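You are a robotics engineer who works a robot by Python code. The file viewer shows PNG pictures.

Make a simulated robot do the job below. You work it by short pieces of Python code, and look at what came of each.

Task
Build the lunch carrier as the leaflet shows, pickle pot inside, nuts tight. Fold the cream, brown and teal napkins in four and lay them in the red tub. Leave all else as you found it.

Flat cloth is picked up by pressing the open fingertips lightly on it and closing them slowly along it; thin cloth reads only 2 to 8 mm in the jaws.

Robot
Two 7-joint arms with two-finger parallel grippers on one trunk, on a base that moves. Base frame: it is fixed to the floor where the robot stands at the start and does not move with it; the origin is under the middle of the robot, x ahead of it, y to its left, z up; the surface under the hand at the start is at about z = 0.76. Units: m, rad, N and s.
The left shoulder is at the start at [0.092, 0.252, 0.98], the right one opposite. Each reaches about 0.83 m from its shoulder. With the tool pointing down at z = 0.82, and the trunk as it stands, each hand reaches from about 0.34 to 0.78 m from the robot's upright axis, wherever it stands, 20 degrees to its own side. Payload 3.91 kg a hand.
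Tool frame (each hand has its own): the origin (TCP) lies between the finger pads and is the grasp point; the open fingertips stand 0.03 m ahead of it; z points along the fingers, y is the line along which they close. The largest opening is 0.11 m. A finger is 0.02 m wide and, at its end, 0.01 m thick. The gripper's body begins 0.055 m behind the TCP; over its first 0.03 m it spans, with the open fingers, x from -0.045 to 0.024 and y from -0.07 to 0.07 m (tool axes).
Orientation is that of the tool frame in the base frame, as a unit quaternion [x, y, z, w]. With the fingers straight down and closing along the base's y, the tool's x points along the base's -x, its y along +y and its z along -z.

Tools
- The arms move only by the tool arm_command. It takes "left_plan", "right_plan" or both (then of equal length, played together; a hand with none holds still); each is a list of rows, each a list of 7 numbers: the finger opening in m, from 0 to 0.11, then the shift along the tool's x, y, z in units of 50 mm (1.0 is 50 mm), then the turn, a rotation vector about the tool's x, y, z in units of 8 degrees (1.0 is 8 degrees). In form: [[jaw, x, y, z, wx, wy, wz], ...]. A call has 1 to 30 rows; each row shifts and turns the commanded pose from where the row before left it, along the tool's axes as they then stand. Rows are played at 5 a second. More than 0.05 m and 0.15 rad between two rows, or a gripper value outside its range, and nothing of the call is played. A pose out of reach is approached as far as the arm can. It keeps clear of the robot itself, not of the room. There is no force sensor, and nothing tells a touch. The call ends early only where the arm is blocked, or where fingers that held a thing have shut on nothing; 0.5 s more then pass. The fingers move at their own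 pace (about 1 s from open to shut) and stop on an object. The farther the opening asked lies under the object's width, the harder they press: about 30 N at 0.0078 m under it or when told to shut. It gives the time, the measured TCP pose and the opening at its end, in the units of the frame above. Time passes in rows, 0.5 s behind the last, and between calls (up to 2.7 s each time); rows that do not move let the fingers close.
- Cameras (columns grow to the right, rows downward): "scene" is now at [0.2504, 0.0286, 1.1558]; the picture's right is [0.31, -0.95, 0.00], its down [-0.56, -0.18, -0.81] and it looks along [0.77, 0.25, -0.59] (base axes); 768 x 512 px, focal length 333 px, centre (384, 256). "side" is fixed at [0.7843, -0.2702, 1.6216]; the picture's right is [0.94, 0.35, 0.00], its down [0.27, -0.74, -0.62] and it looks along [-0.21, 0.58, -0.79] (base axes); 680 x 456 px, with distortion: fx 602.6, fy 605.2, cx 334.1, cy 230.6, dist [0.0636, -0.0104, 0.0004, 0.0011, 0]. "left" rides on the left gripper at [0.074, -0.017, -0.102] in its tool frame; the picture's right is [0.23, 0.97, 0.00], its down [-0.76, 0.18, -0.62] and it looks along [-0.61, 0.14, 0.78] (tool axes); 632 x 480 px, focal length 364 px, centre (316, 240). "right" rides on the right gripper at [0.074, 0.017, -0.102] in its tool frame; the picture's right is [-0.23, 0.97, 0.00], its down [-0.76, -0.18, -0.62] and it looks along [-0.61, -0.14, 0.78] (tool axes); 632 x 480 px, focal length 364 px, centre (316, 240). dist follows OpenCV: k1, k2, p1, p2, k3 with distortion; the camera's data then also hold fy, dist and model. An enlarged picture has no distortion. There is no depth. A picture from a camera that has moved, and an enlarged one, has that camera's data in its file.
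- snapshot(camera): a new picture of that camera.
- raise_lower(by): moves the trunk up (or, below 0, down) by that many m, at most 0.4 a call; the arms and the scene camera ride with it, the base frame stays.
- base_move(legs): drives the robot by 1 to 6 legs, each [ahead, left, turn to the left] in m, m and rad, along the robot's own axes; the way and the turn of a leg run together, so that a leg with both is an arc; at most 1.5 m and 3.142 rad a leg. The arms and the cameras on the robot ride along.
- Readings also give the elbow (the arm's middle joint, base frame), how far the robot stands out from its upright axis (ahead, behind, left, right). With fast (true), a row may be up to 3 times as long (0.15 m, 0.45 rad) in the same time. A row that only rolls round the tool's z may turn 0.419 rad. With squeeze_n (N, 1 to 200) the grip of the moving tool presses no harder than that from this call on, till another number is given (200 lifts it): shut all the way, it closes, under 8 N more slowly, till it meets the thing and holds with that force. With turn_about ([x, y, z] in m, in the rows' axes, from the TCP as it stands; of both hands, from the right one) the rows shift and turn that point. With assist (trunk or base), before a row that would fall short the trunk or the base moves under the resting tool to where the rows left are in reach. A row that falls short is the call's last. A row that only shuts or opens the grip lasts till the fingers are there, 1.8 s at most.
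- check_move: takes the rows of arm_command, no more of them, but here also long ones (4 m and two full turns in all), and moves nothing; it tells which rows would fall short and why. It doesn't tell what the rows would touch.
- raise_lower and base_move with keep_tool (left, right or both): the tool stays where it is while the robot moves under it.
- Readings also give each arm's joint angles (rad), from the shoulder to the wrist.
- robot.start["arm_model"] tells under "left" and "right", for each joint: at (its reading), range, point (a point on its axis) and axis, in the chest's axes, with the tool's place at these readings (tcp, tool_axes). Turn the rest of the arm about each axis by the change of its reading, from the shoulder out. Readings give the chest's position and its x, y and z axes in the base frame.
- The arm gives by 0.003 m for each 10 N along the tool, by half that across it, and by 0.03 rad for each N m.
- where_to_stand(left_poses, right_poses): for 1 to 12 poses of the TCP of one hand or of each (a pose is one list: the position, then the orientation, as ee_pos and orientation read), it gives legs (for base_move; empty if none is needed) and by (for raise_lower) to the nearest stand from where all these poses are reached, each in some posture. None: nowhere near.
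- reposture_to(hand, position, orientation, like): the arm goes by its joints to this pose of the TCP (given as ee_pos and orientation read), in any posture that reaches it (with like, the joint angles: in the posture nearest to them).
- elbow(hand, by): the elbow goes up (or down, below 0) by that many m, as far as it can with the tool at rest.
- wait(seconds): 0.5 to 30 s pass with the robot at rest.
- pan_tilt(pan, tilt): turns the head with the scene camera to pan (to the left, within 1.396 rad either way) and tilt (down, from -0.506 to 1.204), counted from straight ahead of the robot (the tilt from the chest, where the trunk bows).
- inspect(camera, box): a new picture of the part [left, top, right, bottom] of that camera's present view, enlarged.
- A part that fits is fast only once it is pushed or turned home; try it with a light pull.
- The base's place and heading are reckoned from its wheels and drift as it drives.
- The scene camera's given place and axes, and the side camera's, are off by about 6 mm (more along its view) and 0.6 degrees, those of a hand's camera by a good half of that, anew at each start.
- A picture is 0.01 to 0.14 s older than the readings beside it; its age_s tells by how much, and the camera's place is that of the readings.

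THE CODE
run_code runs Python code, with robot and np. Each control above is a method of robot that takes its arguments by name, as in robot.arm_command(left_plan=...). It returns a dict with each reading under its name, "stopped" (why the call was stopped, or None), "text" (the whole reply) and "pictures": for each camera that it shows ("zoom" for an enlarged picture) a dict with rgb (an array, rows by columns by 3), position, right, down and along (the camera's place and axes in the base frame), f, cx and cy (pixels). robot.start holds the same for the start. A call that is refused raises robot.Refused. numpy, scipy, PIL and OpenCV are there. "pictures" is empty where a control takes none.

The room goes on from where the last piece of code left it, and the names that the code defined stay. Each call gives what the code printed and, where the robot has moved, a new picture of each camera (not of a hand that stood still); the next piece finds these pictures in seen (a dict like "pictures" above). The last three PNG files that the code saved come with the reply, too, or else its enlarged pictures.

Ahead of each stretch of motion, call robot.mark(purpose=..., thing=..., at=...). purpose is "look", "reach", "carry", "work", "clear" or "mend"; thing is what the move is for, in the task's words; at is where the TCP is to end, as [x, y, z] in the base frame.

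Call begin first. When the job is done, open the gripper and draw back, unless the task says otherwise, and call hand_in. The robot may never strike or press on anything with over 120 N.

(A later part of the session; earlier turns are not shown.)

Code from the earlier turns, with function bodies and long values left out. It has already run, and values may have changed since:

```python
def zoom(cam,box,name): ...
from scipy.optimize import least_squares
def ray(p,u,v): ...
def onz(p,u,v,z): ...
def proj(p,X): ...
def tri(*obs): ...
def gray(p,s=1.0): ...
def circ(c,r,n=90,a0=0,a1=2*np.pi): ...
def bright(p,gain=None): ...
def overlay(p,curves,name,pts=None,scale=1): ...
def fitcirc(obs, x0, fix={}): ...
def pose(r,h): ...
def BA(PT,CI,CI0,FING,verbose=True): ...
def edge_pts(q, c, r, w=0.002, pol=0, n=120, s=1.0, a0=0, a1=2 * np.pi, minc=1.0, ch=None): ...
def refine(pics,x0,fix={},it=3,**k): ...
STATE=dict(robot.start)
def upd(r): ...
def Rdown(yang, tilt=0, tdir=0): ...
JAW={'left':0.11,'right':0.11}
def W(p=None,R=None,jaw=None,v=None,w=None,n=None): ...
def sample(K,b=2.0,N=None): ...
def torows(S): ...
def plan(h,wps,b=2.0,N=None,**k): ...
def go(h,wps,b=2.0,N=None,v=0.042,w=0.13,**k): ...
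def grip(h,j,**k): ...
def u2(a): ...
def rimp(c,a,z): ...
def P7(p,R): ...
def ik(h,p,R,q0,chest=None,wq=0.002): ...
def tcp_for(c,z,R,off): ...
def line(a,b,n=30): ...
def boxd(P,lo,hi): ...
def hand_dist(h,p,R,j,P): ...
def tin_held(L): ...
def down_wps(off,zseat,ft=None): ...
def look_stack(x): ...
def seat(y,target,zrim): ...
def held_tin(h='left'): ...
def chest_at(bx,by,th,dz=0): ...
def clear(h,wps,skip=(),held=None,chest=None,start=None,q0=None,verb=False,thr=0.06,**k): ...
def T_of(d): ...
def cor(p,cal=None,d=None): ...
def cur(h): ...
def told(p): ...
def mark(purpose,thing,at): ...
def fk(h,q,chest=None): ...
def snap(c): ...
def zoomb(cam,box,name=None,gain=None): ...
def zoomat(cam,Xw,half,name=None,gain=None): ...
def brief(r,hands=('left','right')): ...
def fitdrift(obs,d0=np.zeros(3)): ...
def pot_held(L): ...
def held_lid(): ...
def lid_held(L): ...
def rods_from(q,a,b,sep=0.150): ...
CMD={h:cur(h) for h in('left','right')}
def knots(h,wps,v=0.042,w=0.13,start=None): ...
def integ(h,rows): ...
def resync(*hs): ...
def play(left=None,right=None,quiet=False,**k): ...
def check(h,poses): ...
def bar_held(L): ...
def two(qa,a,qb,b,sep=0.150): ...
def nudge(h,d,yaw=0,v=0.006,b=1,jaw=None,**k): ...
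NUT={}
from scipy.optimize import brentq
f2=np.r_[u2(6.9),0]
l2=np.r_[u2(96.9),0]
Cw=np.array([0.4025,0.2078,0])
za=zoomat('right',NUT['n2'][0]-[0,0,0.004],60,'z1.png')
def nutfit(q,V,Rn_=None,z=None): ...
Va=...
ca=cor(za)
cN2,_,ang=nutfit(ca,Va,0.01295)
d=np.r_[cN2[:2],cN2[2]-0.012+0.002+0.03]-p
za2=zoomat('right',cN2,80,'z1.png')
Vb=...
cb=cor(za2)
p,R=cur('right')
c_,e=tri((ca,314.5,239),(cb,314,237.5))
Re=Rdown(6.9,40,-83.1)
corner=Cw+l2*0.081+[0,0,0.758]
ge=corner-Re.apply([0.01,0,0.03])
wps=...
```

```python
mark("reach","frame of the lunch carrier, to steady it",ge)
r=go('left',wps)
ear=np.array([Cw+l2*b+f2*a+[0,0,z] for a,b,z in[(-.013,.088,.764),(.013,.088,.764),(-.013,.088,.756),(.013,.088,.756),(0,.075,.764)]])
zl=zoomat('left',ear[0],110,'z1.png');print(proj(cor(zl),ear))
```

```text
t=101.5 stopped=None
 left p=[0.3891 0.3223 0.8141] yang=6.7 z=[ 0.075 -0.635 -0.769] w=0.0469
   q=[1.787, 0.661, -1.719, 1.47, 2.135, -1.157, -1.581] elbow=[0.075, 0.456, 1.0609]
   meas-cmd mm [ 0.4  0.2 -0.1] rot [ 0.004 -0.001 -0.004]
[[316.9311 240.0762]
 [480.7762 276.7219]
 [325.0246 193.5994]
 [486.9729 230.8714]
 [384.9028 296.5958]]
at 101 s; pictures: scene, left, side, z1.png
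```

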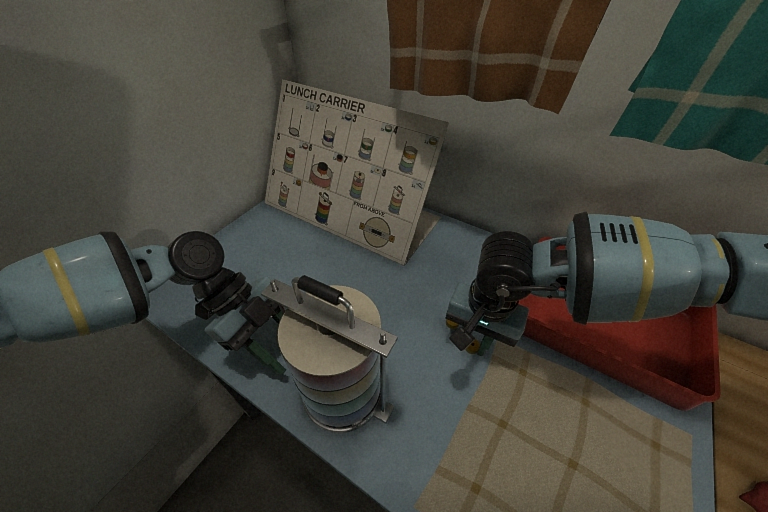

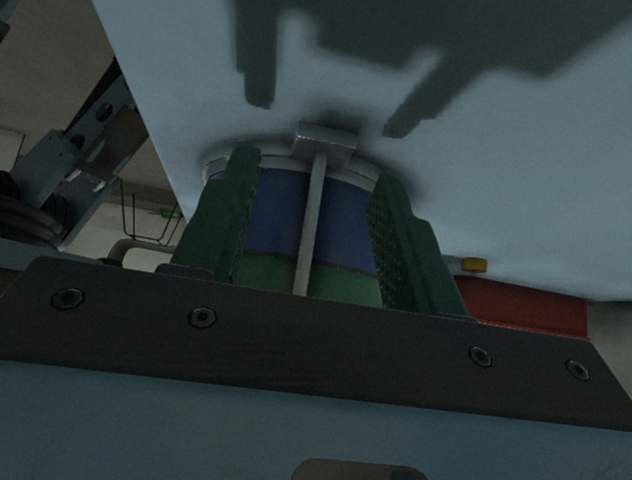

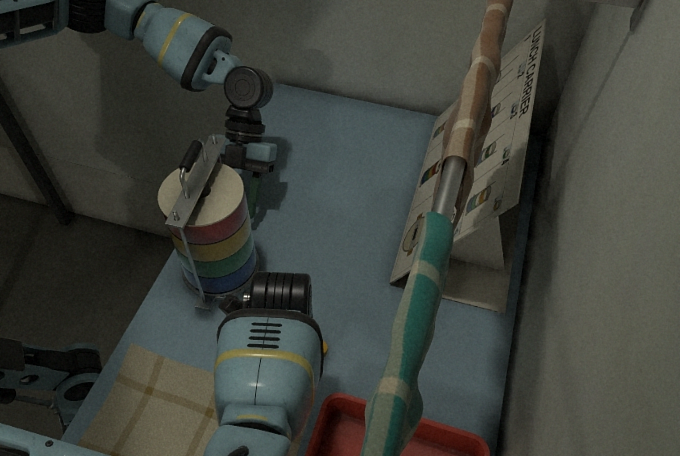

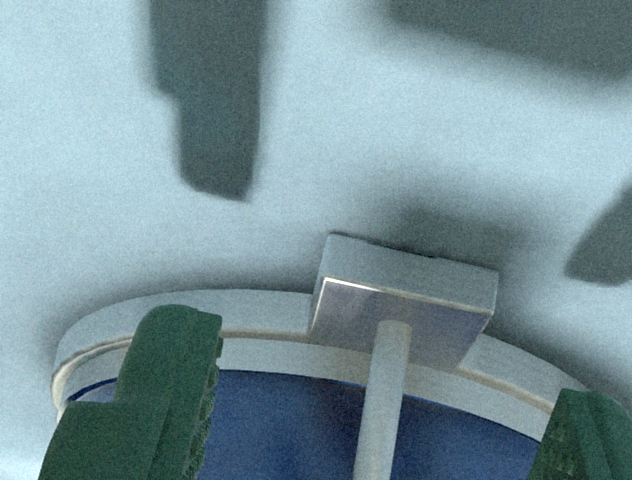

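```python
cl=cor(zl);uv=np.array([(325,279),(494,314),(331,233),(498,271),(393,328)])
s=least_squares(lambda t:(proj(cl,ear+t)-uv).ravel(),np.zeros(3),x_scale=0.001);print(s.x*1000,s.fun.round(1))
q=cor(snap('left'))
overlay(q,[circ([0.4033,0.2093,0.8146]+s.x,0.062),circ(Cw+[0,0,0.756]+s.x,0.066),circ(NUT['n1'][0]+s.x,0.013),line([0.3935,0.2824,0.765]+s.x,[0.3935,0.2824,0.87]+s.x)],'z1.png',scale=1.5)
p,R=cur('left');j=STATE['left_width']
tips=np.array([p+R.apply([sx*0.01,sy*j/2,0.03]) for sx in(-1,1) for sy in(-1,1)])
zs=zoomat('scene',tips[0],45);overlay(cor(zs),[tips],'z2.png')
zs2=zoomat('side',tips[1],45);overlay(cor(zs2),[tips],'z3.png');print(proj(cor(zs),tips),proj(cor(zs2),tips))
```

```text
[1.9334 1.8449 6.8214] [ 0.1 -0.4 -2.5  1.   2.2 -2.1 -0.3 -3.   0.5  4.8]
[[384.33   255.9373]
 [538.3598  55.9956]
 [336.1609 249.1187]
 [488.7063  54.4881]] [[149.3068 190.0587]
 [340.0198 226.5926]
 [179.318  175.7513]
 [366.8196 211.5471]]
at 101 s; pictures: z1.png, z2.png, z3.png
```

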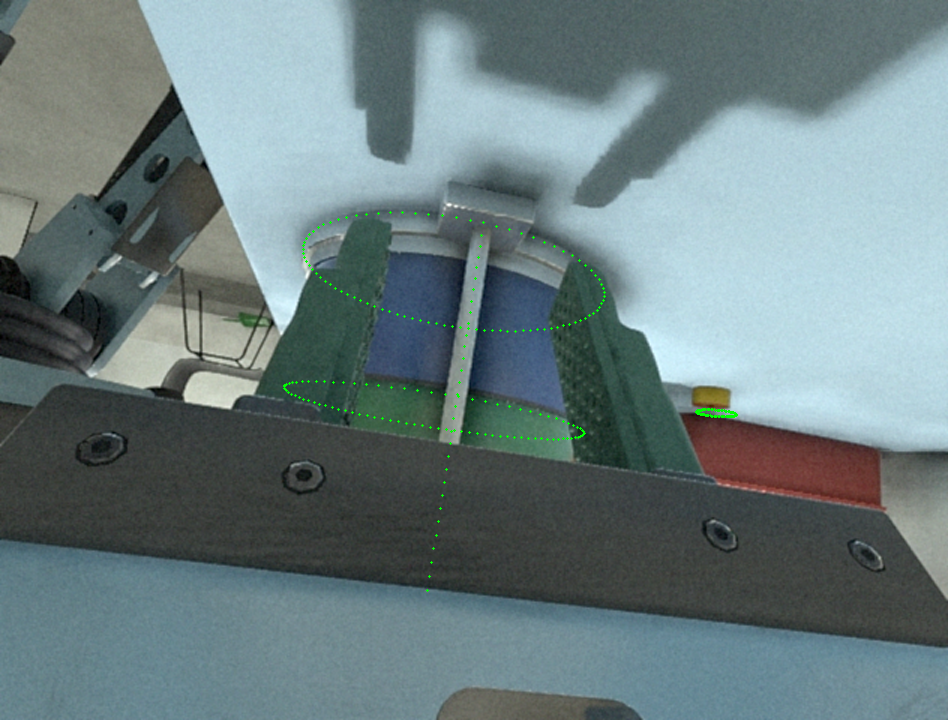

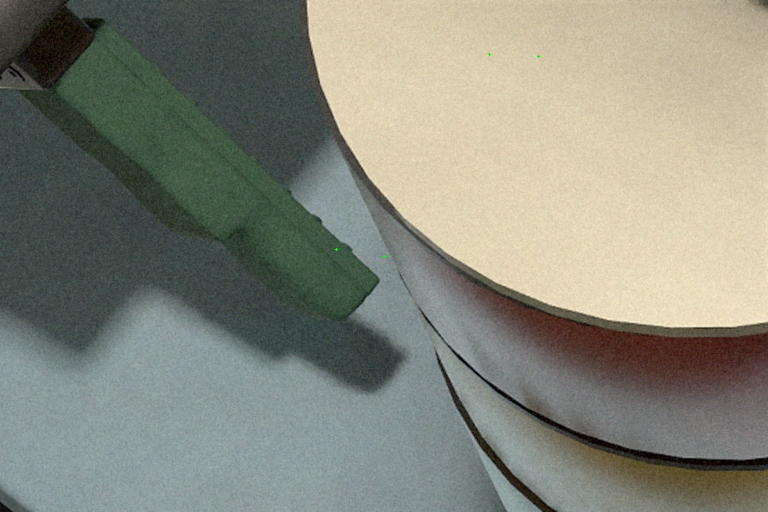

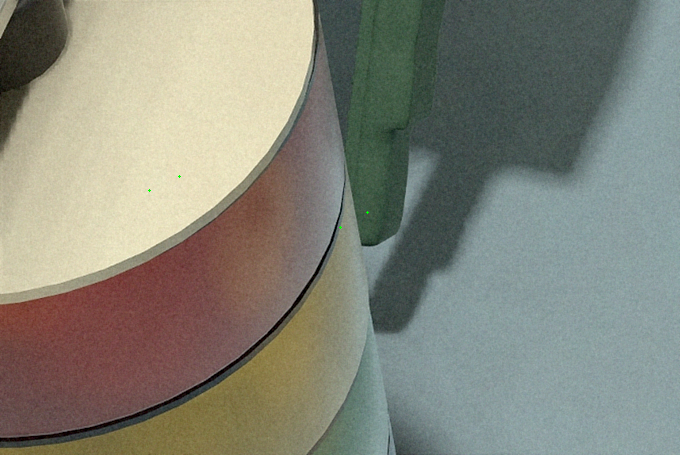

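```python
p,R=cur('left')
r=nudge('left',ge+s.x+[0,0,0.0003]-p,0,v=0.014,b=1.5,jaw=0.04)
zl=zoomb('left',[200,90,440,272],'z1.png');print(proj(cor(zl),ear+s.x))
```

```text
t=102.6 stopped=None
 left p=[0.3931 0.3017 0.795 ] yang=6.8 z=[ 0.078 -0.635 -0.768] w=0.0409
   q=[1.749, 0.628, -1.724, 1.477, 2.101, -1.108, -1.559] elbow=[0.0829, 0.451, 1.0491]
   meas-cmd mm [0.3 0.3 0.3] rot [ 0.004 -0.003 -0.002]
[[239.24   172.3651]
 [420.1714 210.3459]
 [248.2644 119.8565]
 [426.6864 158.7309]
 [314.1947 225.3376]]
at 103 s; pictures: scene, left, side, z1.png
```

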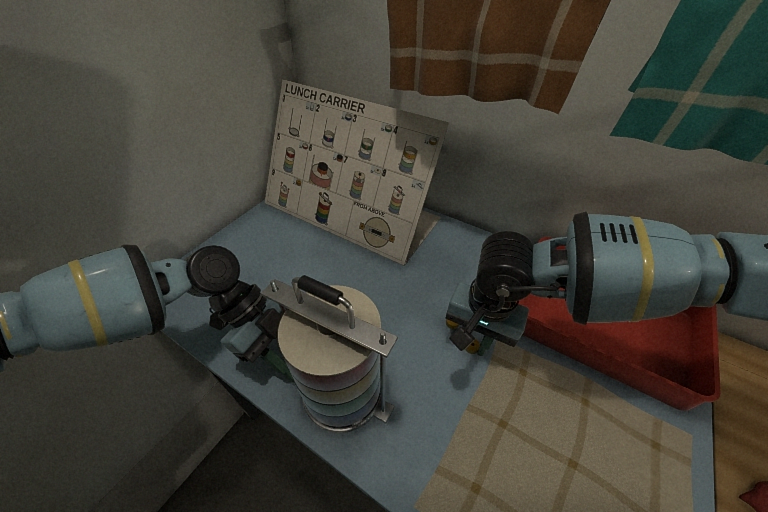

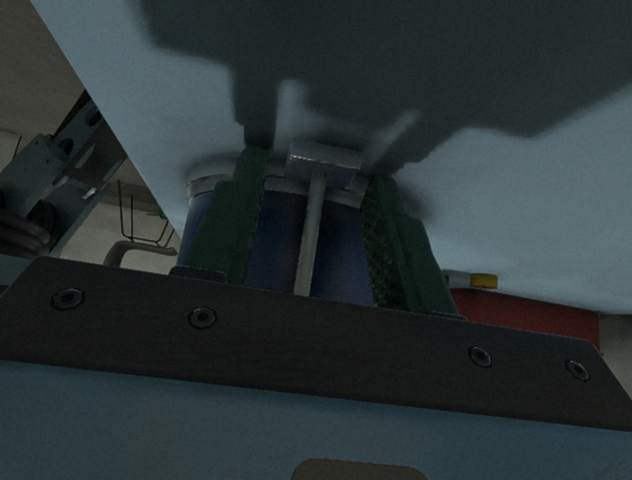

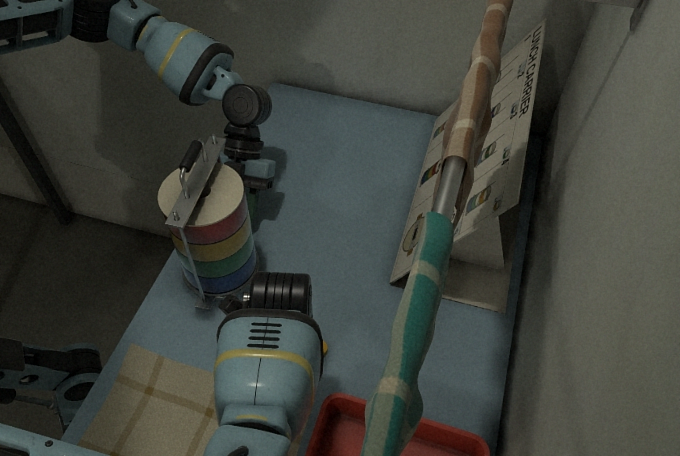

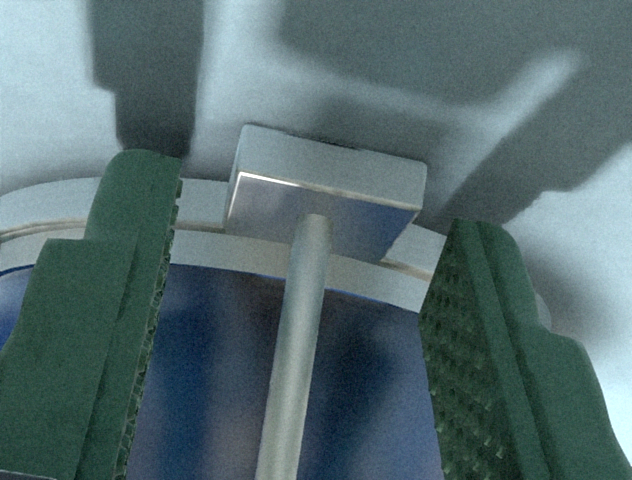

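```python
mark("work","frame of the lunch carrier, held steady",cur('left')[0])
r=grip('left',0.0,squeeze_n=60)
zl=zoomb('left',[200,90,440,272],'z1.png')
p,R=CMD['right']
RT=np.array([0.4125,0.1358,0.995])   # right rod top, right arm's reckoning
Rs=Rdown(205)
wps=[W(p+[0,0,0.04],v=0.03),W([0.56,0.08,0.95],Rdown(130)),W([0.49,0.105,1.06],Rdown(172)),W(RT+[0,0,0.0325+0.036],Rs)]
clear('right',wps,skip=('table',),verb=True)
```

```text
t=103.2 stopped=None
 left p=[0.3934 0.3018 0.795 ] yang=6.7 z=[ 0.077 -0.635 -0.768] w=0.0278
   q=[1.749, 0.628, -1.724, 1.477, 2.101, -1.107, -1.557] elbow=[0.0829, 0.451, 1.0491]
   meas-cmd mm [0.6 0.4 0.3] rot [ 0.004 -0.004 -0.004]
0 [0.591 0.068 0.787] [ 1.86  0.71 -1.82  1.82 -1.8   1.25 -1.42] [ 0.65 -0.22  1.08] 0.0
1 [0.591 0.068 0.799] [ 1.88  0.72 -1.81  1.84 -1.79  1.27 -1.42] [ 0.65 -0.22  1.09] 0.0
2 [0.59  0.069 0.823] [ 1.92  0.73 -1.8   1.87 -1.75  1.31 -1.43] [ 0.65 -0.22  1.1 ] 0.0
3 [0.585 0.071 0.85 ] [ 1.97  0.73 -1.77  1.91 -1.7   1.35 -1.5 ] [ 0.65 -0.22  1.11] 0.0
4 [0.579 0.073 0.878] [ 2.02  0.73 -1.75  1.94 -1.66  1.39 -1.6 ] [ 0.65 -0.22  1.12] 0.0
5 [0.572 0.076 0.905] [ 2.06  0.73 -1.72  1.96 -1.61  1.44 -1.7 ] [ 0.65 -0.22  1.14] 0.0
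6 [0.564 0.078 0.932] [ 2.11  0.72 -1.69  1.98 -1.56  1.48 -1.8 ] [ 0.65 -0.22  1.15] 0.0
7 [0.555 0.082 0.956] [ 2.14  0.7  -1.66  1.99 -1.51  1.51 -1.9 ] [ 0.65 -0.21  1.16] 0.0
8 [0.544 0.086 0.975] [ 2.17  0.68 -1.64  2.   -1.47  1.54 -1.99] [ 0.65 -0.2   1.17] 0.0
9 [0.532 0.09  0.994] [ 2.2   0.65 -1.61  2.   -1.43  1.57 -2.08] [ 0.65 -0.2   1.18] 0.0
10 [0.52  0.094 1.012] [ 2.22  0.63 -1.58  2.   -1.39  1.6  -2.17] [ 0.65 -0.19  1.19] 0.0
11 [0.509 0.098 1.031] [ 2.25  0.59 -1.55  2.   -1.35  1.63 -2.26] [ 0.64 -0.18  1.2 ] 0.0
12 [0.497 0.103 1.048] [ 2.27  0.56 -1.52  1.99 -1.32  1.65 -2.36] [ 0.64 -0.17  1.21] 0.0
13 [0.483 0.108 1.059] [ 2.28  0.52 -1.49  1.98 -1.3   1.67 -2.44] [ 0.63 -0.16  1.21] 0.0
14 [0.466 0.114 1.061] [ 2.28  0.48 -1.48  1.98 -1.29  1.67 -2.52] [ 0.63 -0.14  1.21] 0.0
15 [0.45  0.121 1.062] [ 2.28  0.44 -1.46  1.98 -1.29  1.67 -2.6 ] [ 0.63 -0.13  1.21] 0.0
16 [0.433 0.128 1.063] [ 2.27  0.39 -1.45  1.98 -1.29  1.67 -2.68] [ 0.62 -0.12  1.21] 0.0
17 [0.419 0.133 1.063] [ 2.27  0.35 -1.44  1.97 -1.29  1.67 -2.74] [ 0.61 -0.1   1.21] 0.0
18 [0.412 0.136 1.064] [ 2.27  0.33 -1.44  1.97 -1.29  1.67 -2.78] [ 0.61 -0.1   1.21] 0.0
18 rows {'rodR': (0.035, 'f', 16), 'hang': (0.038, 'arm', 5), 'tub': (0.019, 'body', 0), 'handle': (0.025, 'f', 18)} q end [ 2.27  0.33 -1.44  1.97 -1.29  1.67 -2.78] ik err 0.000
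at 103 s; pictures: scene, left, side, z1.png
```

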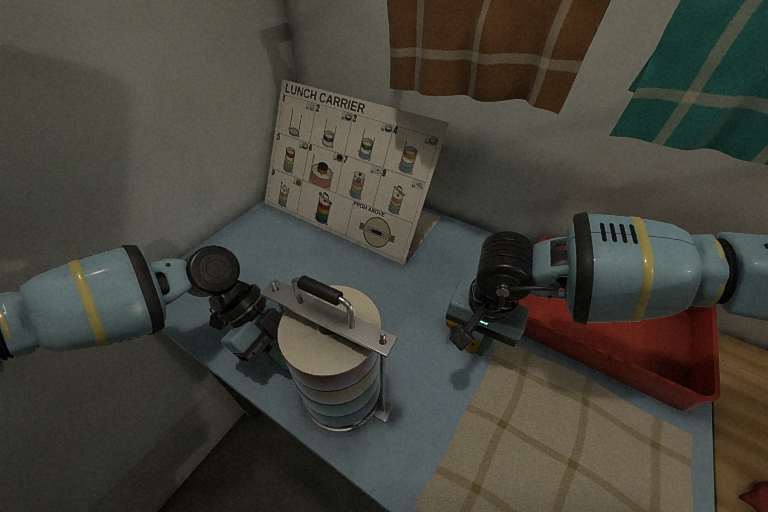

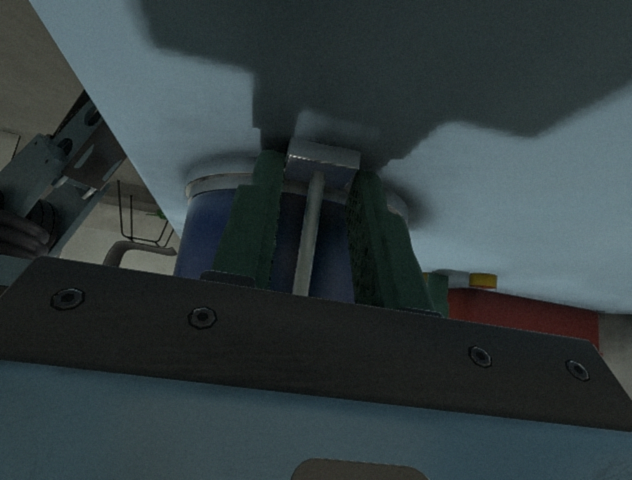

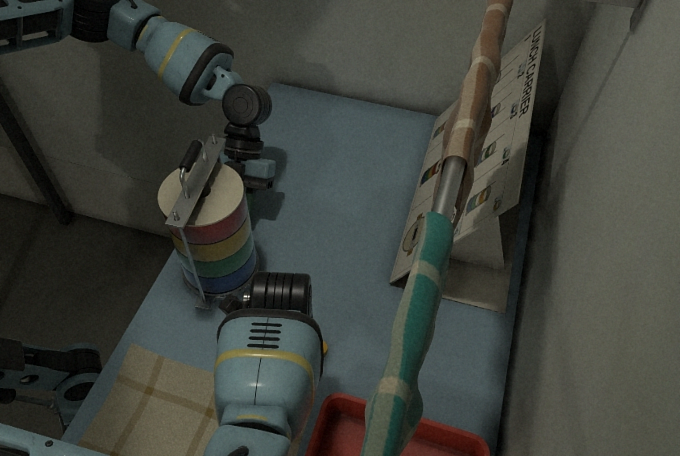

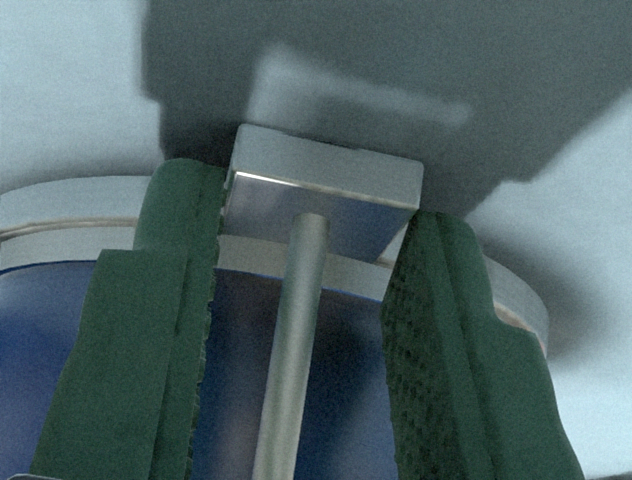

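```python
Rs=Rdown(209)
wps=[W(p+[0,0,0.04],v=0.03),W([0.56,0.08,0.95],Rdown(131)),W([0.49,0.105,1.06],Rdown(174)),W(RT+[0,0,0.0325+0.036],Rs)]
mark("carry","first nut onto the right rod",RT+[0,0,0.03])
r=go('right',wps)
za=zoomb('right',[225,95,405,232],'z1.png')
zs=zoomat('scene',RT+[0,0,0.022],50,'z2.png')
```

```text
t=107.3 stopped=None
 right p=[0.4109 0.1337 1.0636] yang=-150.7 z=[ 0.005  0.001 -1.   ] w=0.0232
   q=[2.272, 0.328, -1.442, 1.977, -1.29, 1.67, -2.845] elbow=[0.61, -0.0911, 1.2158]
   meas-cmd mm [-1.6 -2.1  0.1] rot [ 0.001 -0.005  0.006]
at 107 s; pictures: scene, right, side, z1.png, z2.png
```

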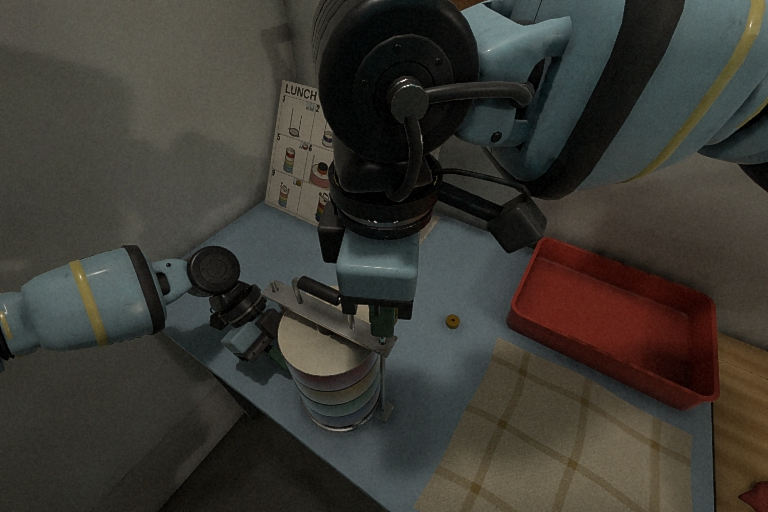

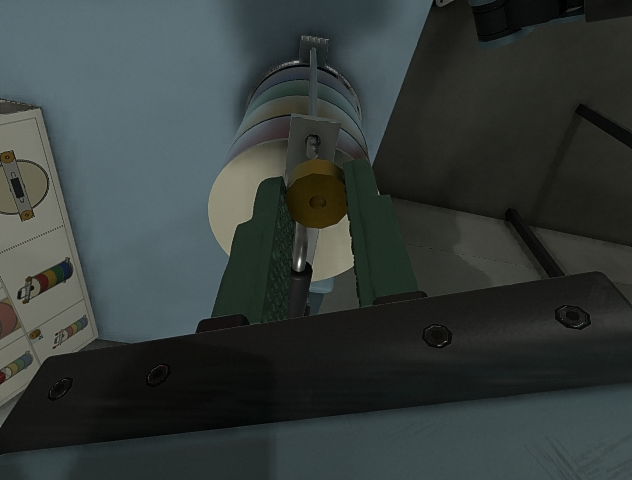

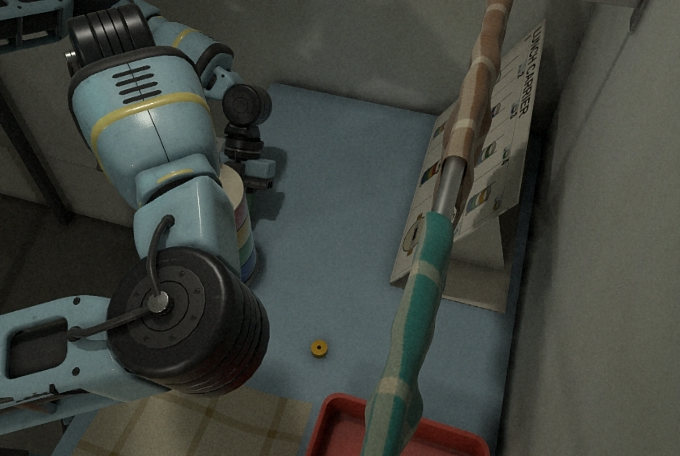

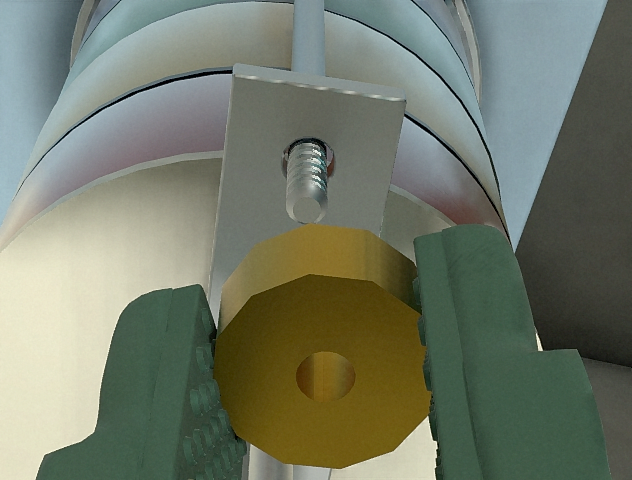

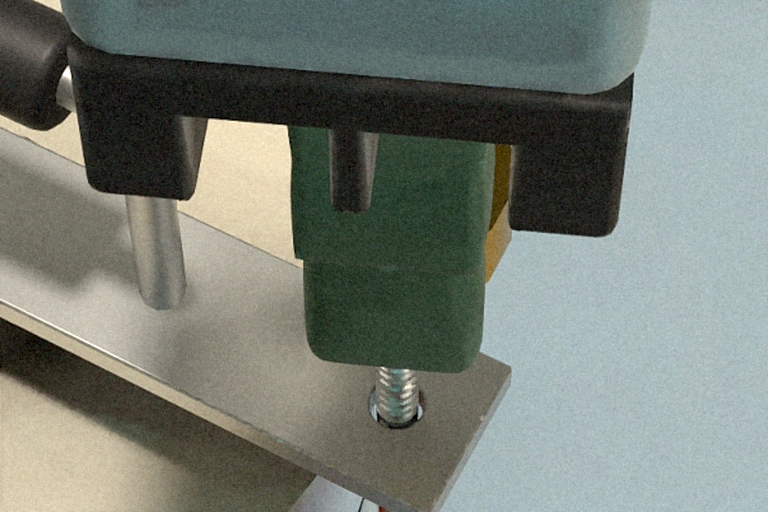

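```python
ca=cor(za);p,R=cur('right')
def nutfit2(q,V,ks,hole,Rn_=0.013,z0=None):
    # ks: vertex indices (clockwise in the picture)
    c0=onz(q,*hole,z0)
    def res(x):
        c=x[:3];P=np.array([c+Rn_*np.array([np.cos(x[3]-k*np.pi/6),np.sin(x[3]-k*np.pi/6),0]) for k in ks])
        return np.r_[(proj(q,P)-V).ravel(),(proj(q,c)[0]-hole)*2]
    d=onz(q,*V[0],z0)-c0
    s=least_squares(res,np.r_[c0,np.arctan2(d[1],d[0])+ks[0]*np.pi/6],x_scale=[.001,.001,.001,.05]);return s.x,np.sqrt(np.mean(s.fun**2))
x,e=nutfit2(ca,np.array([(313,274),(371,282),(393,451),(341,469),(284,463),(237,435),(214,388),(256,293)]),[0,1,5,6,7,8,9,11],(326,376),z0=p[2]-0.0205)
print(x,e,'in tool',R.inv().apply(x[:3]-p)*1000)
for z in(0.994,0.995,0.996,0.997):
    print(z,'rod top',onz(ca,306.5,209,z),'hole',onz(ca,308,160,z-0.016),'ear base')
qq=cor(snap('right'))
zq=zoomb('right',[280,20,350,73],'z1.png')
print('bar width at z',[(z,np.linalg.norm(onz(ca,233,75,z)-onz(ca,406,101,z)).round(5)) for z in(0.977,0.979,0.981)])
cs_=cor(zs);print('scene: hole',onz(cs_,397,407,0.982))
tips=np.array([p+R.apply([sx*0.01,0.0116+0.009,0.03]) for sx in(-1,1)]);print(proj(cs_,tips),proj(cs_,x[:3]))
```

```text
[ 0.4108  0.1332  1.0427 -1.1645] 1.3621300071593938 in tool [ 0.3825  0.4449 20.9316]
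0.994 rod top [0.4124 0.1368 0.994 ] hole [0.4124 0.1364 0.978 ] ear base
0.995 rod top [0.4125 0.1363 0.995 ] hole [0.4125 0.136  0.979 ] ear base
0.996 rod top [0.4127 0.1359 0.996 ] hole [0.4126 0.1355 0.98  ] ear base
0.997 rod top [0.4128 0.1354 0.997 ] hole [0.4127 0.1351 0.981 ] ear base
bar width at z [(0.977, np.float64(0.02601)), (0.979, np.float64(0.02573)), (0.981, np.float64(0.02545))]
scene: hole [0.4108 0.1329 0.982 ]
[[291.2731 337.7102]
 [454.7089 351.7291]] [[392.2253 163.9918]]
at 107 s; pictures: z1.png
```

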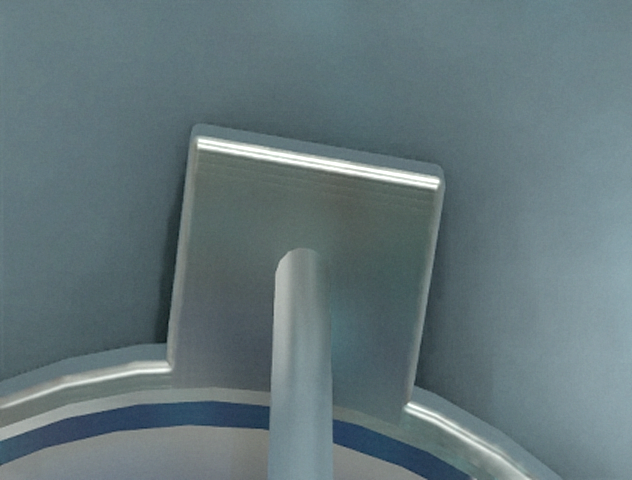

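```python
print('rod base',onz(cor(zq),301,270,0.995-0.234))
nut_t=R.inv().apply(x[:3]-p)
RT=np.array([0.4125,0.1362,0.995])
d=RT+[0,0,0.012]-x[:3];d[:2]+=0.3*(x[:2]-p[:2]);print(d)
pc,Rc=CMD['right']
r=go('right',[W(pc+[d[0],d[1],d[2]+0.008],v=0.014),W(pc+d+[0,0,-0.002],v=0.004)],b=1)
za=zoomb('right',[225,95,405,232],'z1.png')
zs=zoomat('scene',RT+[0,0,0.01],50,'z2.png')
```

```text
rod base [0.413  0.1358 0.761 ]
[ 0.0017  0.0029 -0.0357]
t=108.8 stopped=None
 right p=[0.4126 0.1367 1.0263] yang=-150.7 z=[ 0.004 -0.    -1.   ] w=0.0232
   q=[2.208, 0.33, -1.491, 2.0, -1.372, 1.628, -2.838] elbow=[0.614, -0.088, 1.194]
   meas-cmd mm [-1.5 -2.   0.5] rot [-0.    -0.004  0.006]
at 109 s; pictures: scene, right, side, z1.png, z2.png
```

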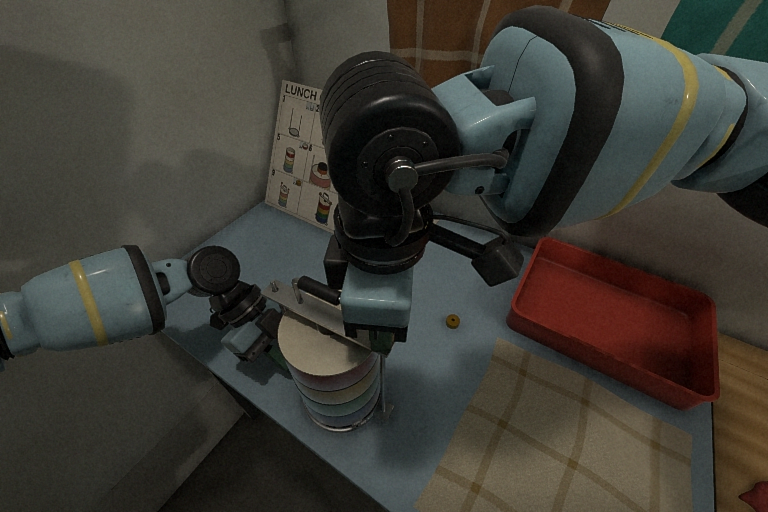

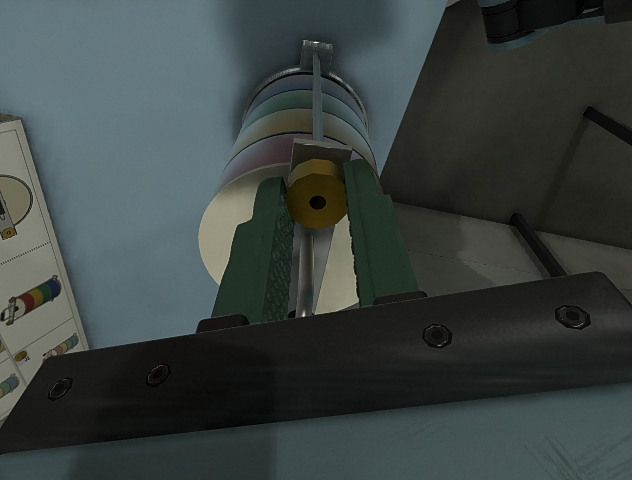

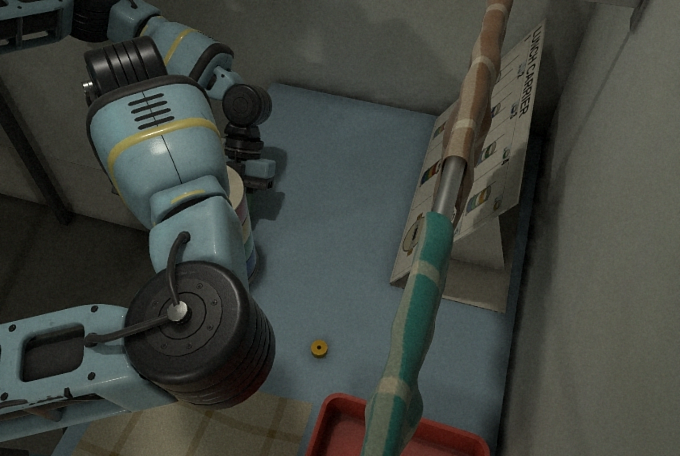

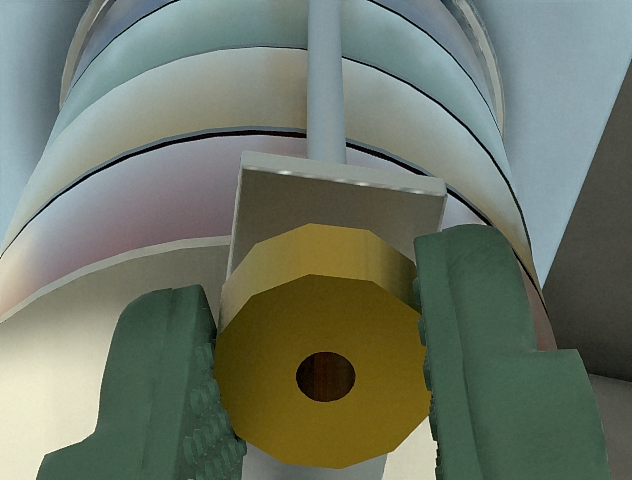

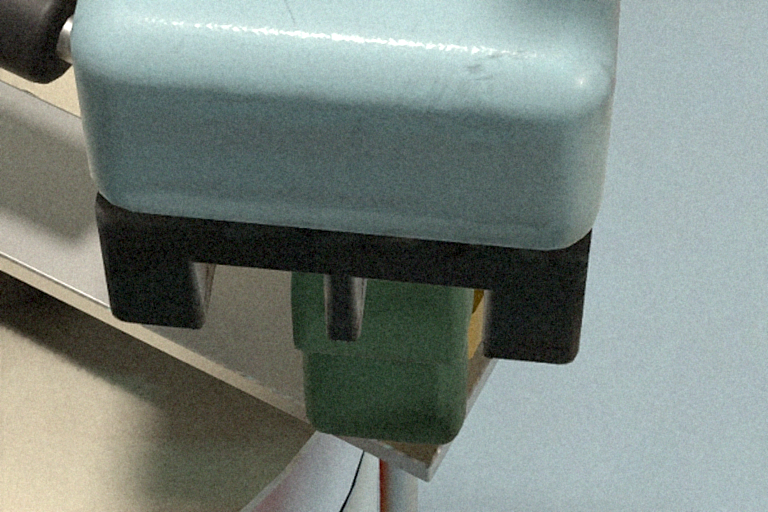

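```python
mark("work","first nut, started on the thread",RT+[0,0,0.028])
r=nudge('right',[0,0,-0.003],v=0.002)
za=zoomb('right',[225,95,405,232],'z1.png')
```

```text
t=109.4 stopped=None
 right p=[0.4127 0.1368 1.0235] yang=-150.8 z=[ 0.004 -0.    -1.   ] w=0.0232
   q=[2.203, 0.33, -1.494, 2.002, -1.379, 1.627, -2.836] elbow=[0.6138, -0.0881, 1.192]
   meas-cmd mm [-1.4 -1.9  0.7] rot [-0.    -0.004  0.004]
at 109 s; pictures: scene, side, z1.png
```

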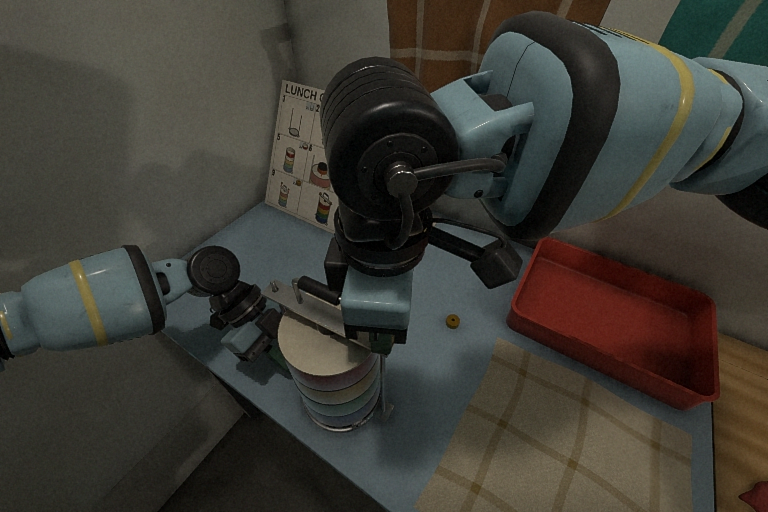

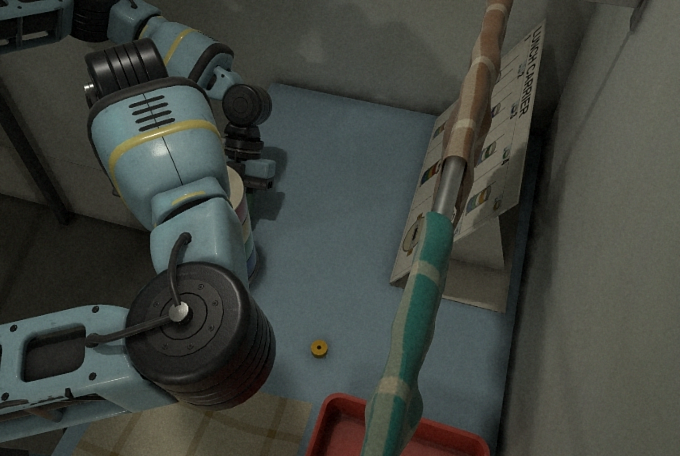

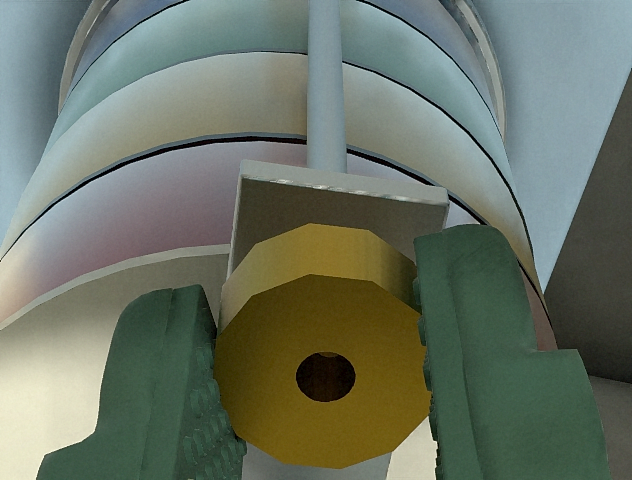

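```python
r=nudge('right',[0,0,-0.005],v=0.002)
za=zoomb('right',[225,95,405,232],'z1.png')
```

```text
t=110.6 stopped=None
 right p=[0.4128 0.1368 1.018 ] yang=-150.7 z=[ 0.004 -0.    -1.   ] w=0.0232
   q=[2.194, 0.33, -1.501, 2.005, -1.391, 1.62, -2.836] elbow=[0.6139, -0.088, 1.1892]
   meas-cmd mm [-1.3 -1.8  0.2] rot [-0.    -0.004  0.006]
at 111 s; pictures: scene, right, side, z1.png
```

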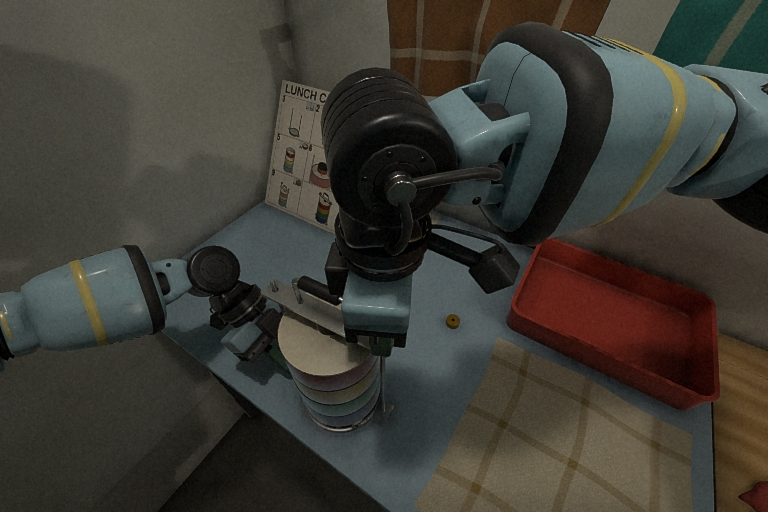

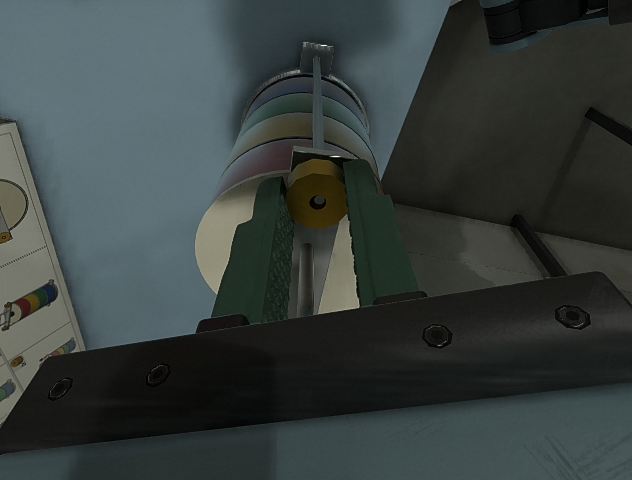

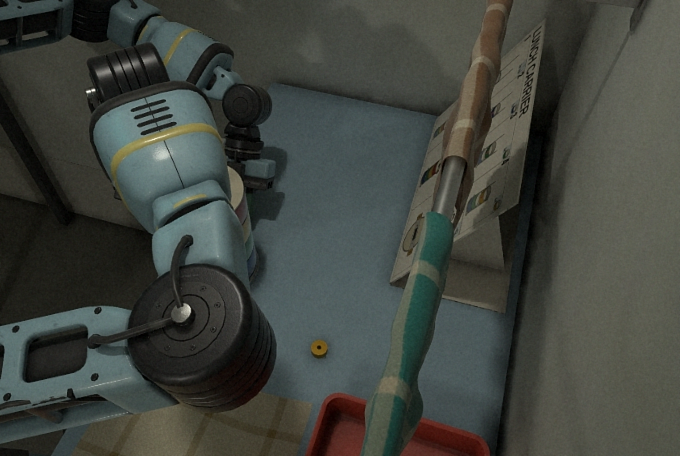

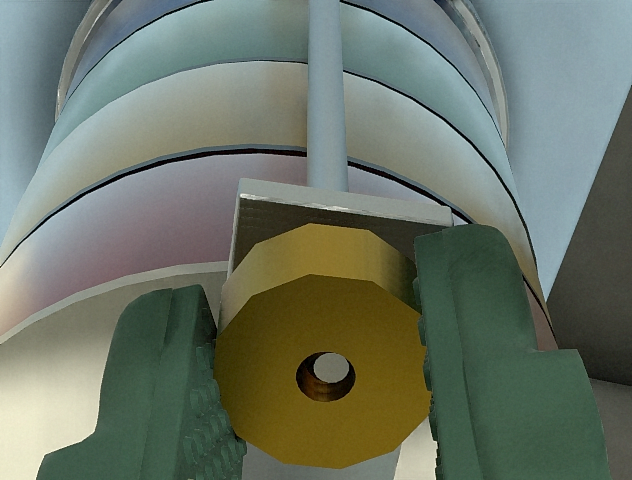

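```python
q=cor(za);p,R=cur('right')
rt=onz(q,331,367.5,0.995);print(rt,p,p+R.apply(nut_t))
r=nudge('right',[(rt[0]-p[0])*0.8,(rt[1]-p[1])*0.8,-0.006],v=0.002)
za=zoomb('right',[225,95,405,232],'z1.png')
```

```text
[0.4123 0.1365 0.995 ] [0.4128 0.1368 1.018 ] [0.4127 0.1363 0.9971]
t=111.5 stopped=None
 right p=[0.4123 0.1368 1.0161] yang=-150.7 z=[ 0.005  0.001 -1.   ] w=0.0232
   q=[2.189, 0.33, -1.504, 2.007, -1.396, 1.618, -2.834] elbow=[0.6141, -0.087, 1.1868]
   meas-cmd mm [-1.4 -1.6  4.3] rot [ 0.001 -0.005  0.006]
at 112 s; pictures: scene, side, z1.png
```

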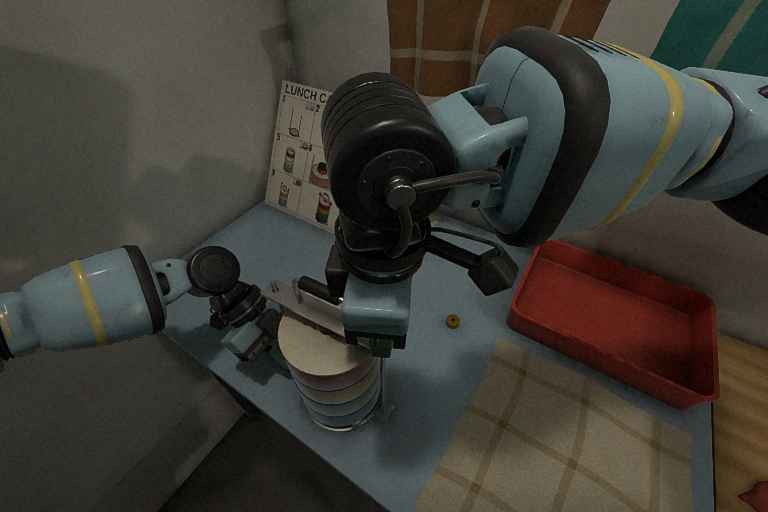

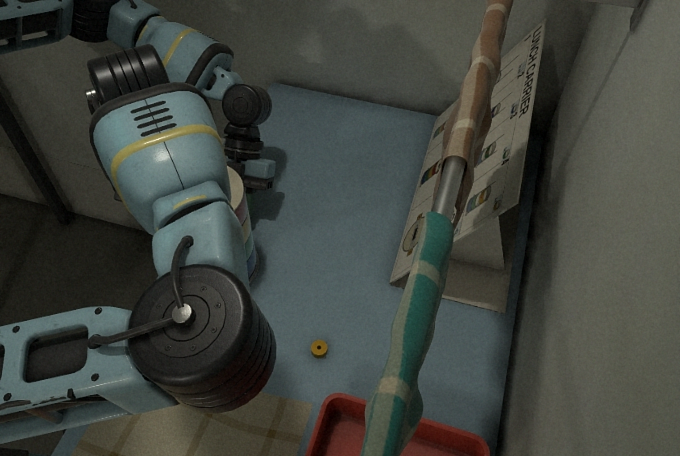

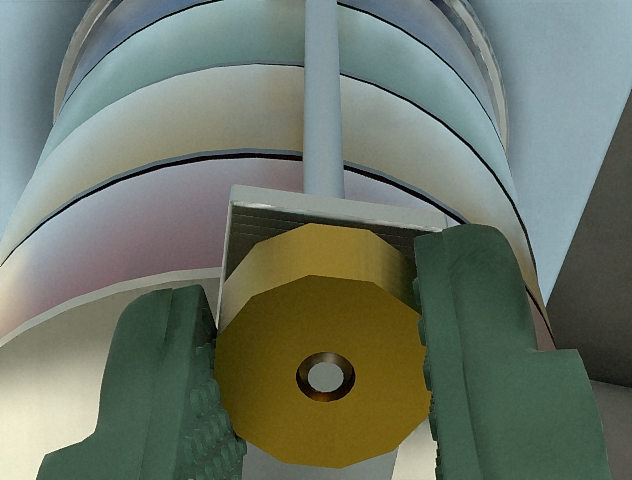

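```python
mark("work","first nut, screwed down",cur('right')[0]-[0,0,0.004])
def roll(deg,jaw=None,step=20,quiet=False,**k):
    n=int(np.ceil(abs(deg)/step-1e-6));j=JAW['right'] if jaw is None else jaw
    return play(right=[[j,0,0,0,0,0,deg/n/8]]*n,quiet=quiet,**k)
r=roll(120)
za=zoomb('right',[225,95,405,232],'z1.png');print(cur('left')[0])
```

```text
t=113.1 stopped=None
 right p=[0.4128 0.1364 1.0157] yang=89.4 z=[ 0.006 -0.    -1.   ] w=0.0232
   q=[2.318, 0.332, -1.634, 2.009, -1.323, 1.491, -0.768] elbow=[0.6089, -0.093, 1.224]
   meas-cmd mm [-0.9 -1.9  3.9] rot [-0.    -0.006  0.006]
[0.3933 0.3016 0.7949]
at 113 s; pictures: scene, right, side, z1.png
```

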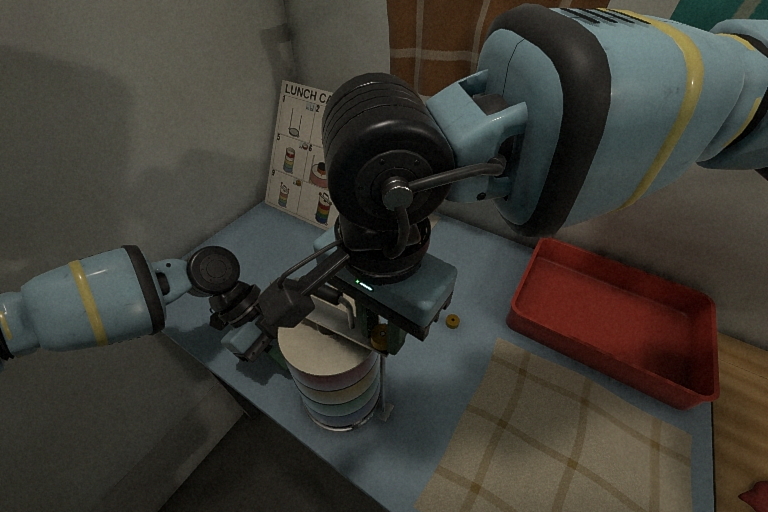

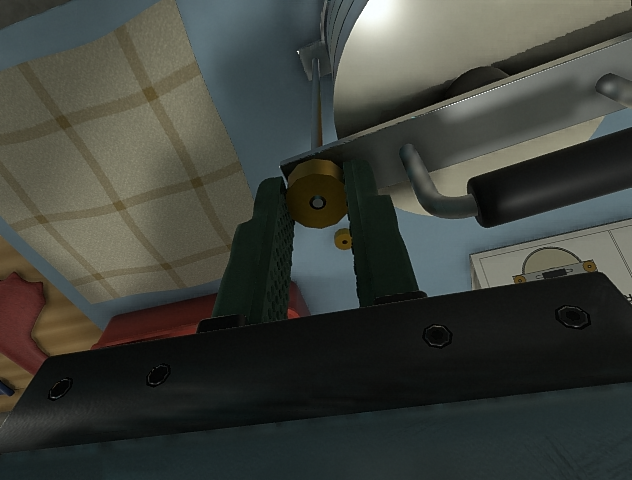

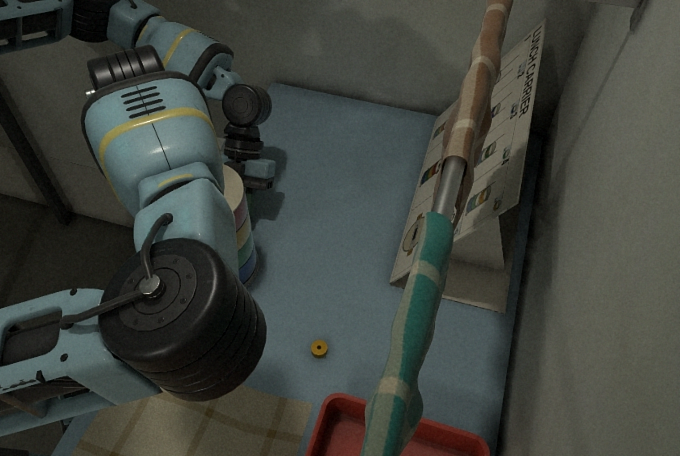

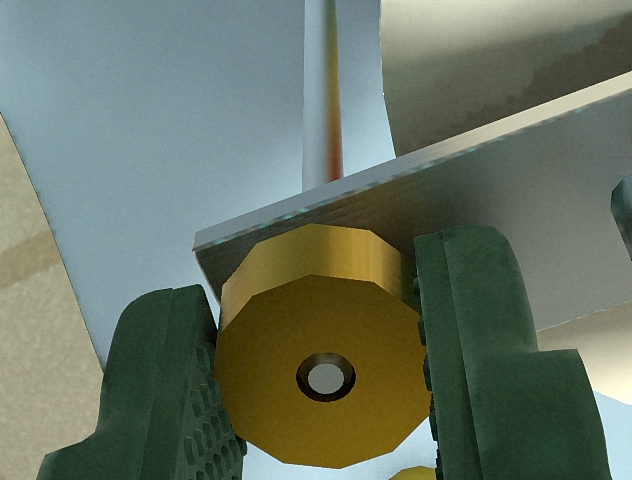

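```python
zn0=zoomb('right',[290,181,346,224],'z2.png')
r=roll(210)
za=zoomb('right',[225,95,405,232],'z1.png');print(cur('left')[0])
zn1=zoomb('right',[290,181,346,224],'z3.png')
```

```text
t=115.9 stopped=None
 right p=[0.4132 0.1356 1.0152] yang=-121.0 z=[ 0.006  0.    -1.   ] w=0.0232
   q=[2.704, 0.236, -2.018, 2.011, -1.047, 1.112, 2.744] elbow=[0.5571, -0.101, 1.3281]
   meas-cmd mm [-0.5 -2.7  3.4] rot [ 0.    -0.006 -0.001]
[0.3933 0.3016 0.7949]
at 116 s; pictures: scene, right, side, z2.png, z1.png, z3.png
```

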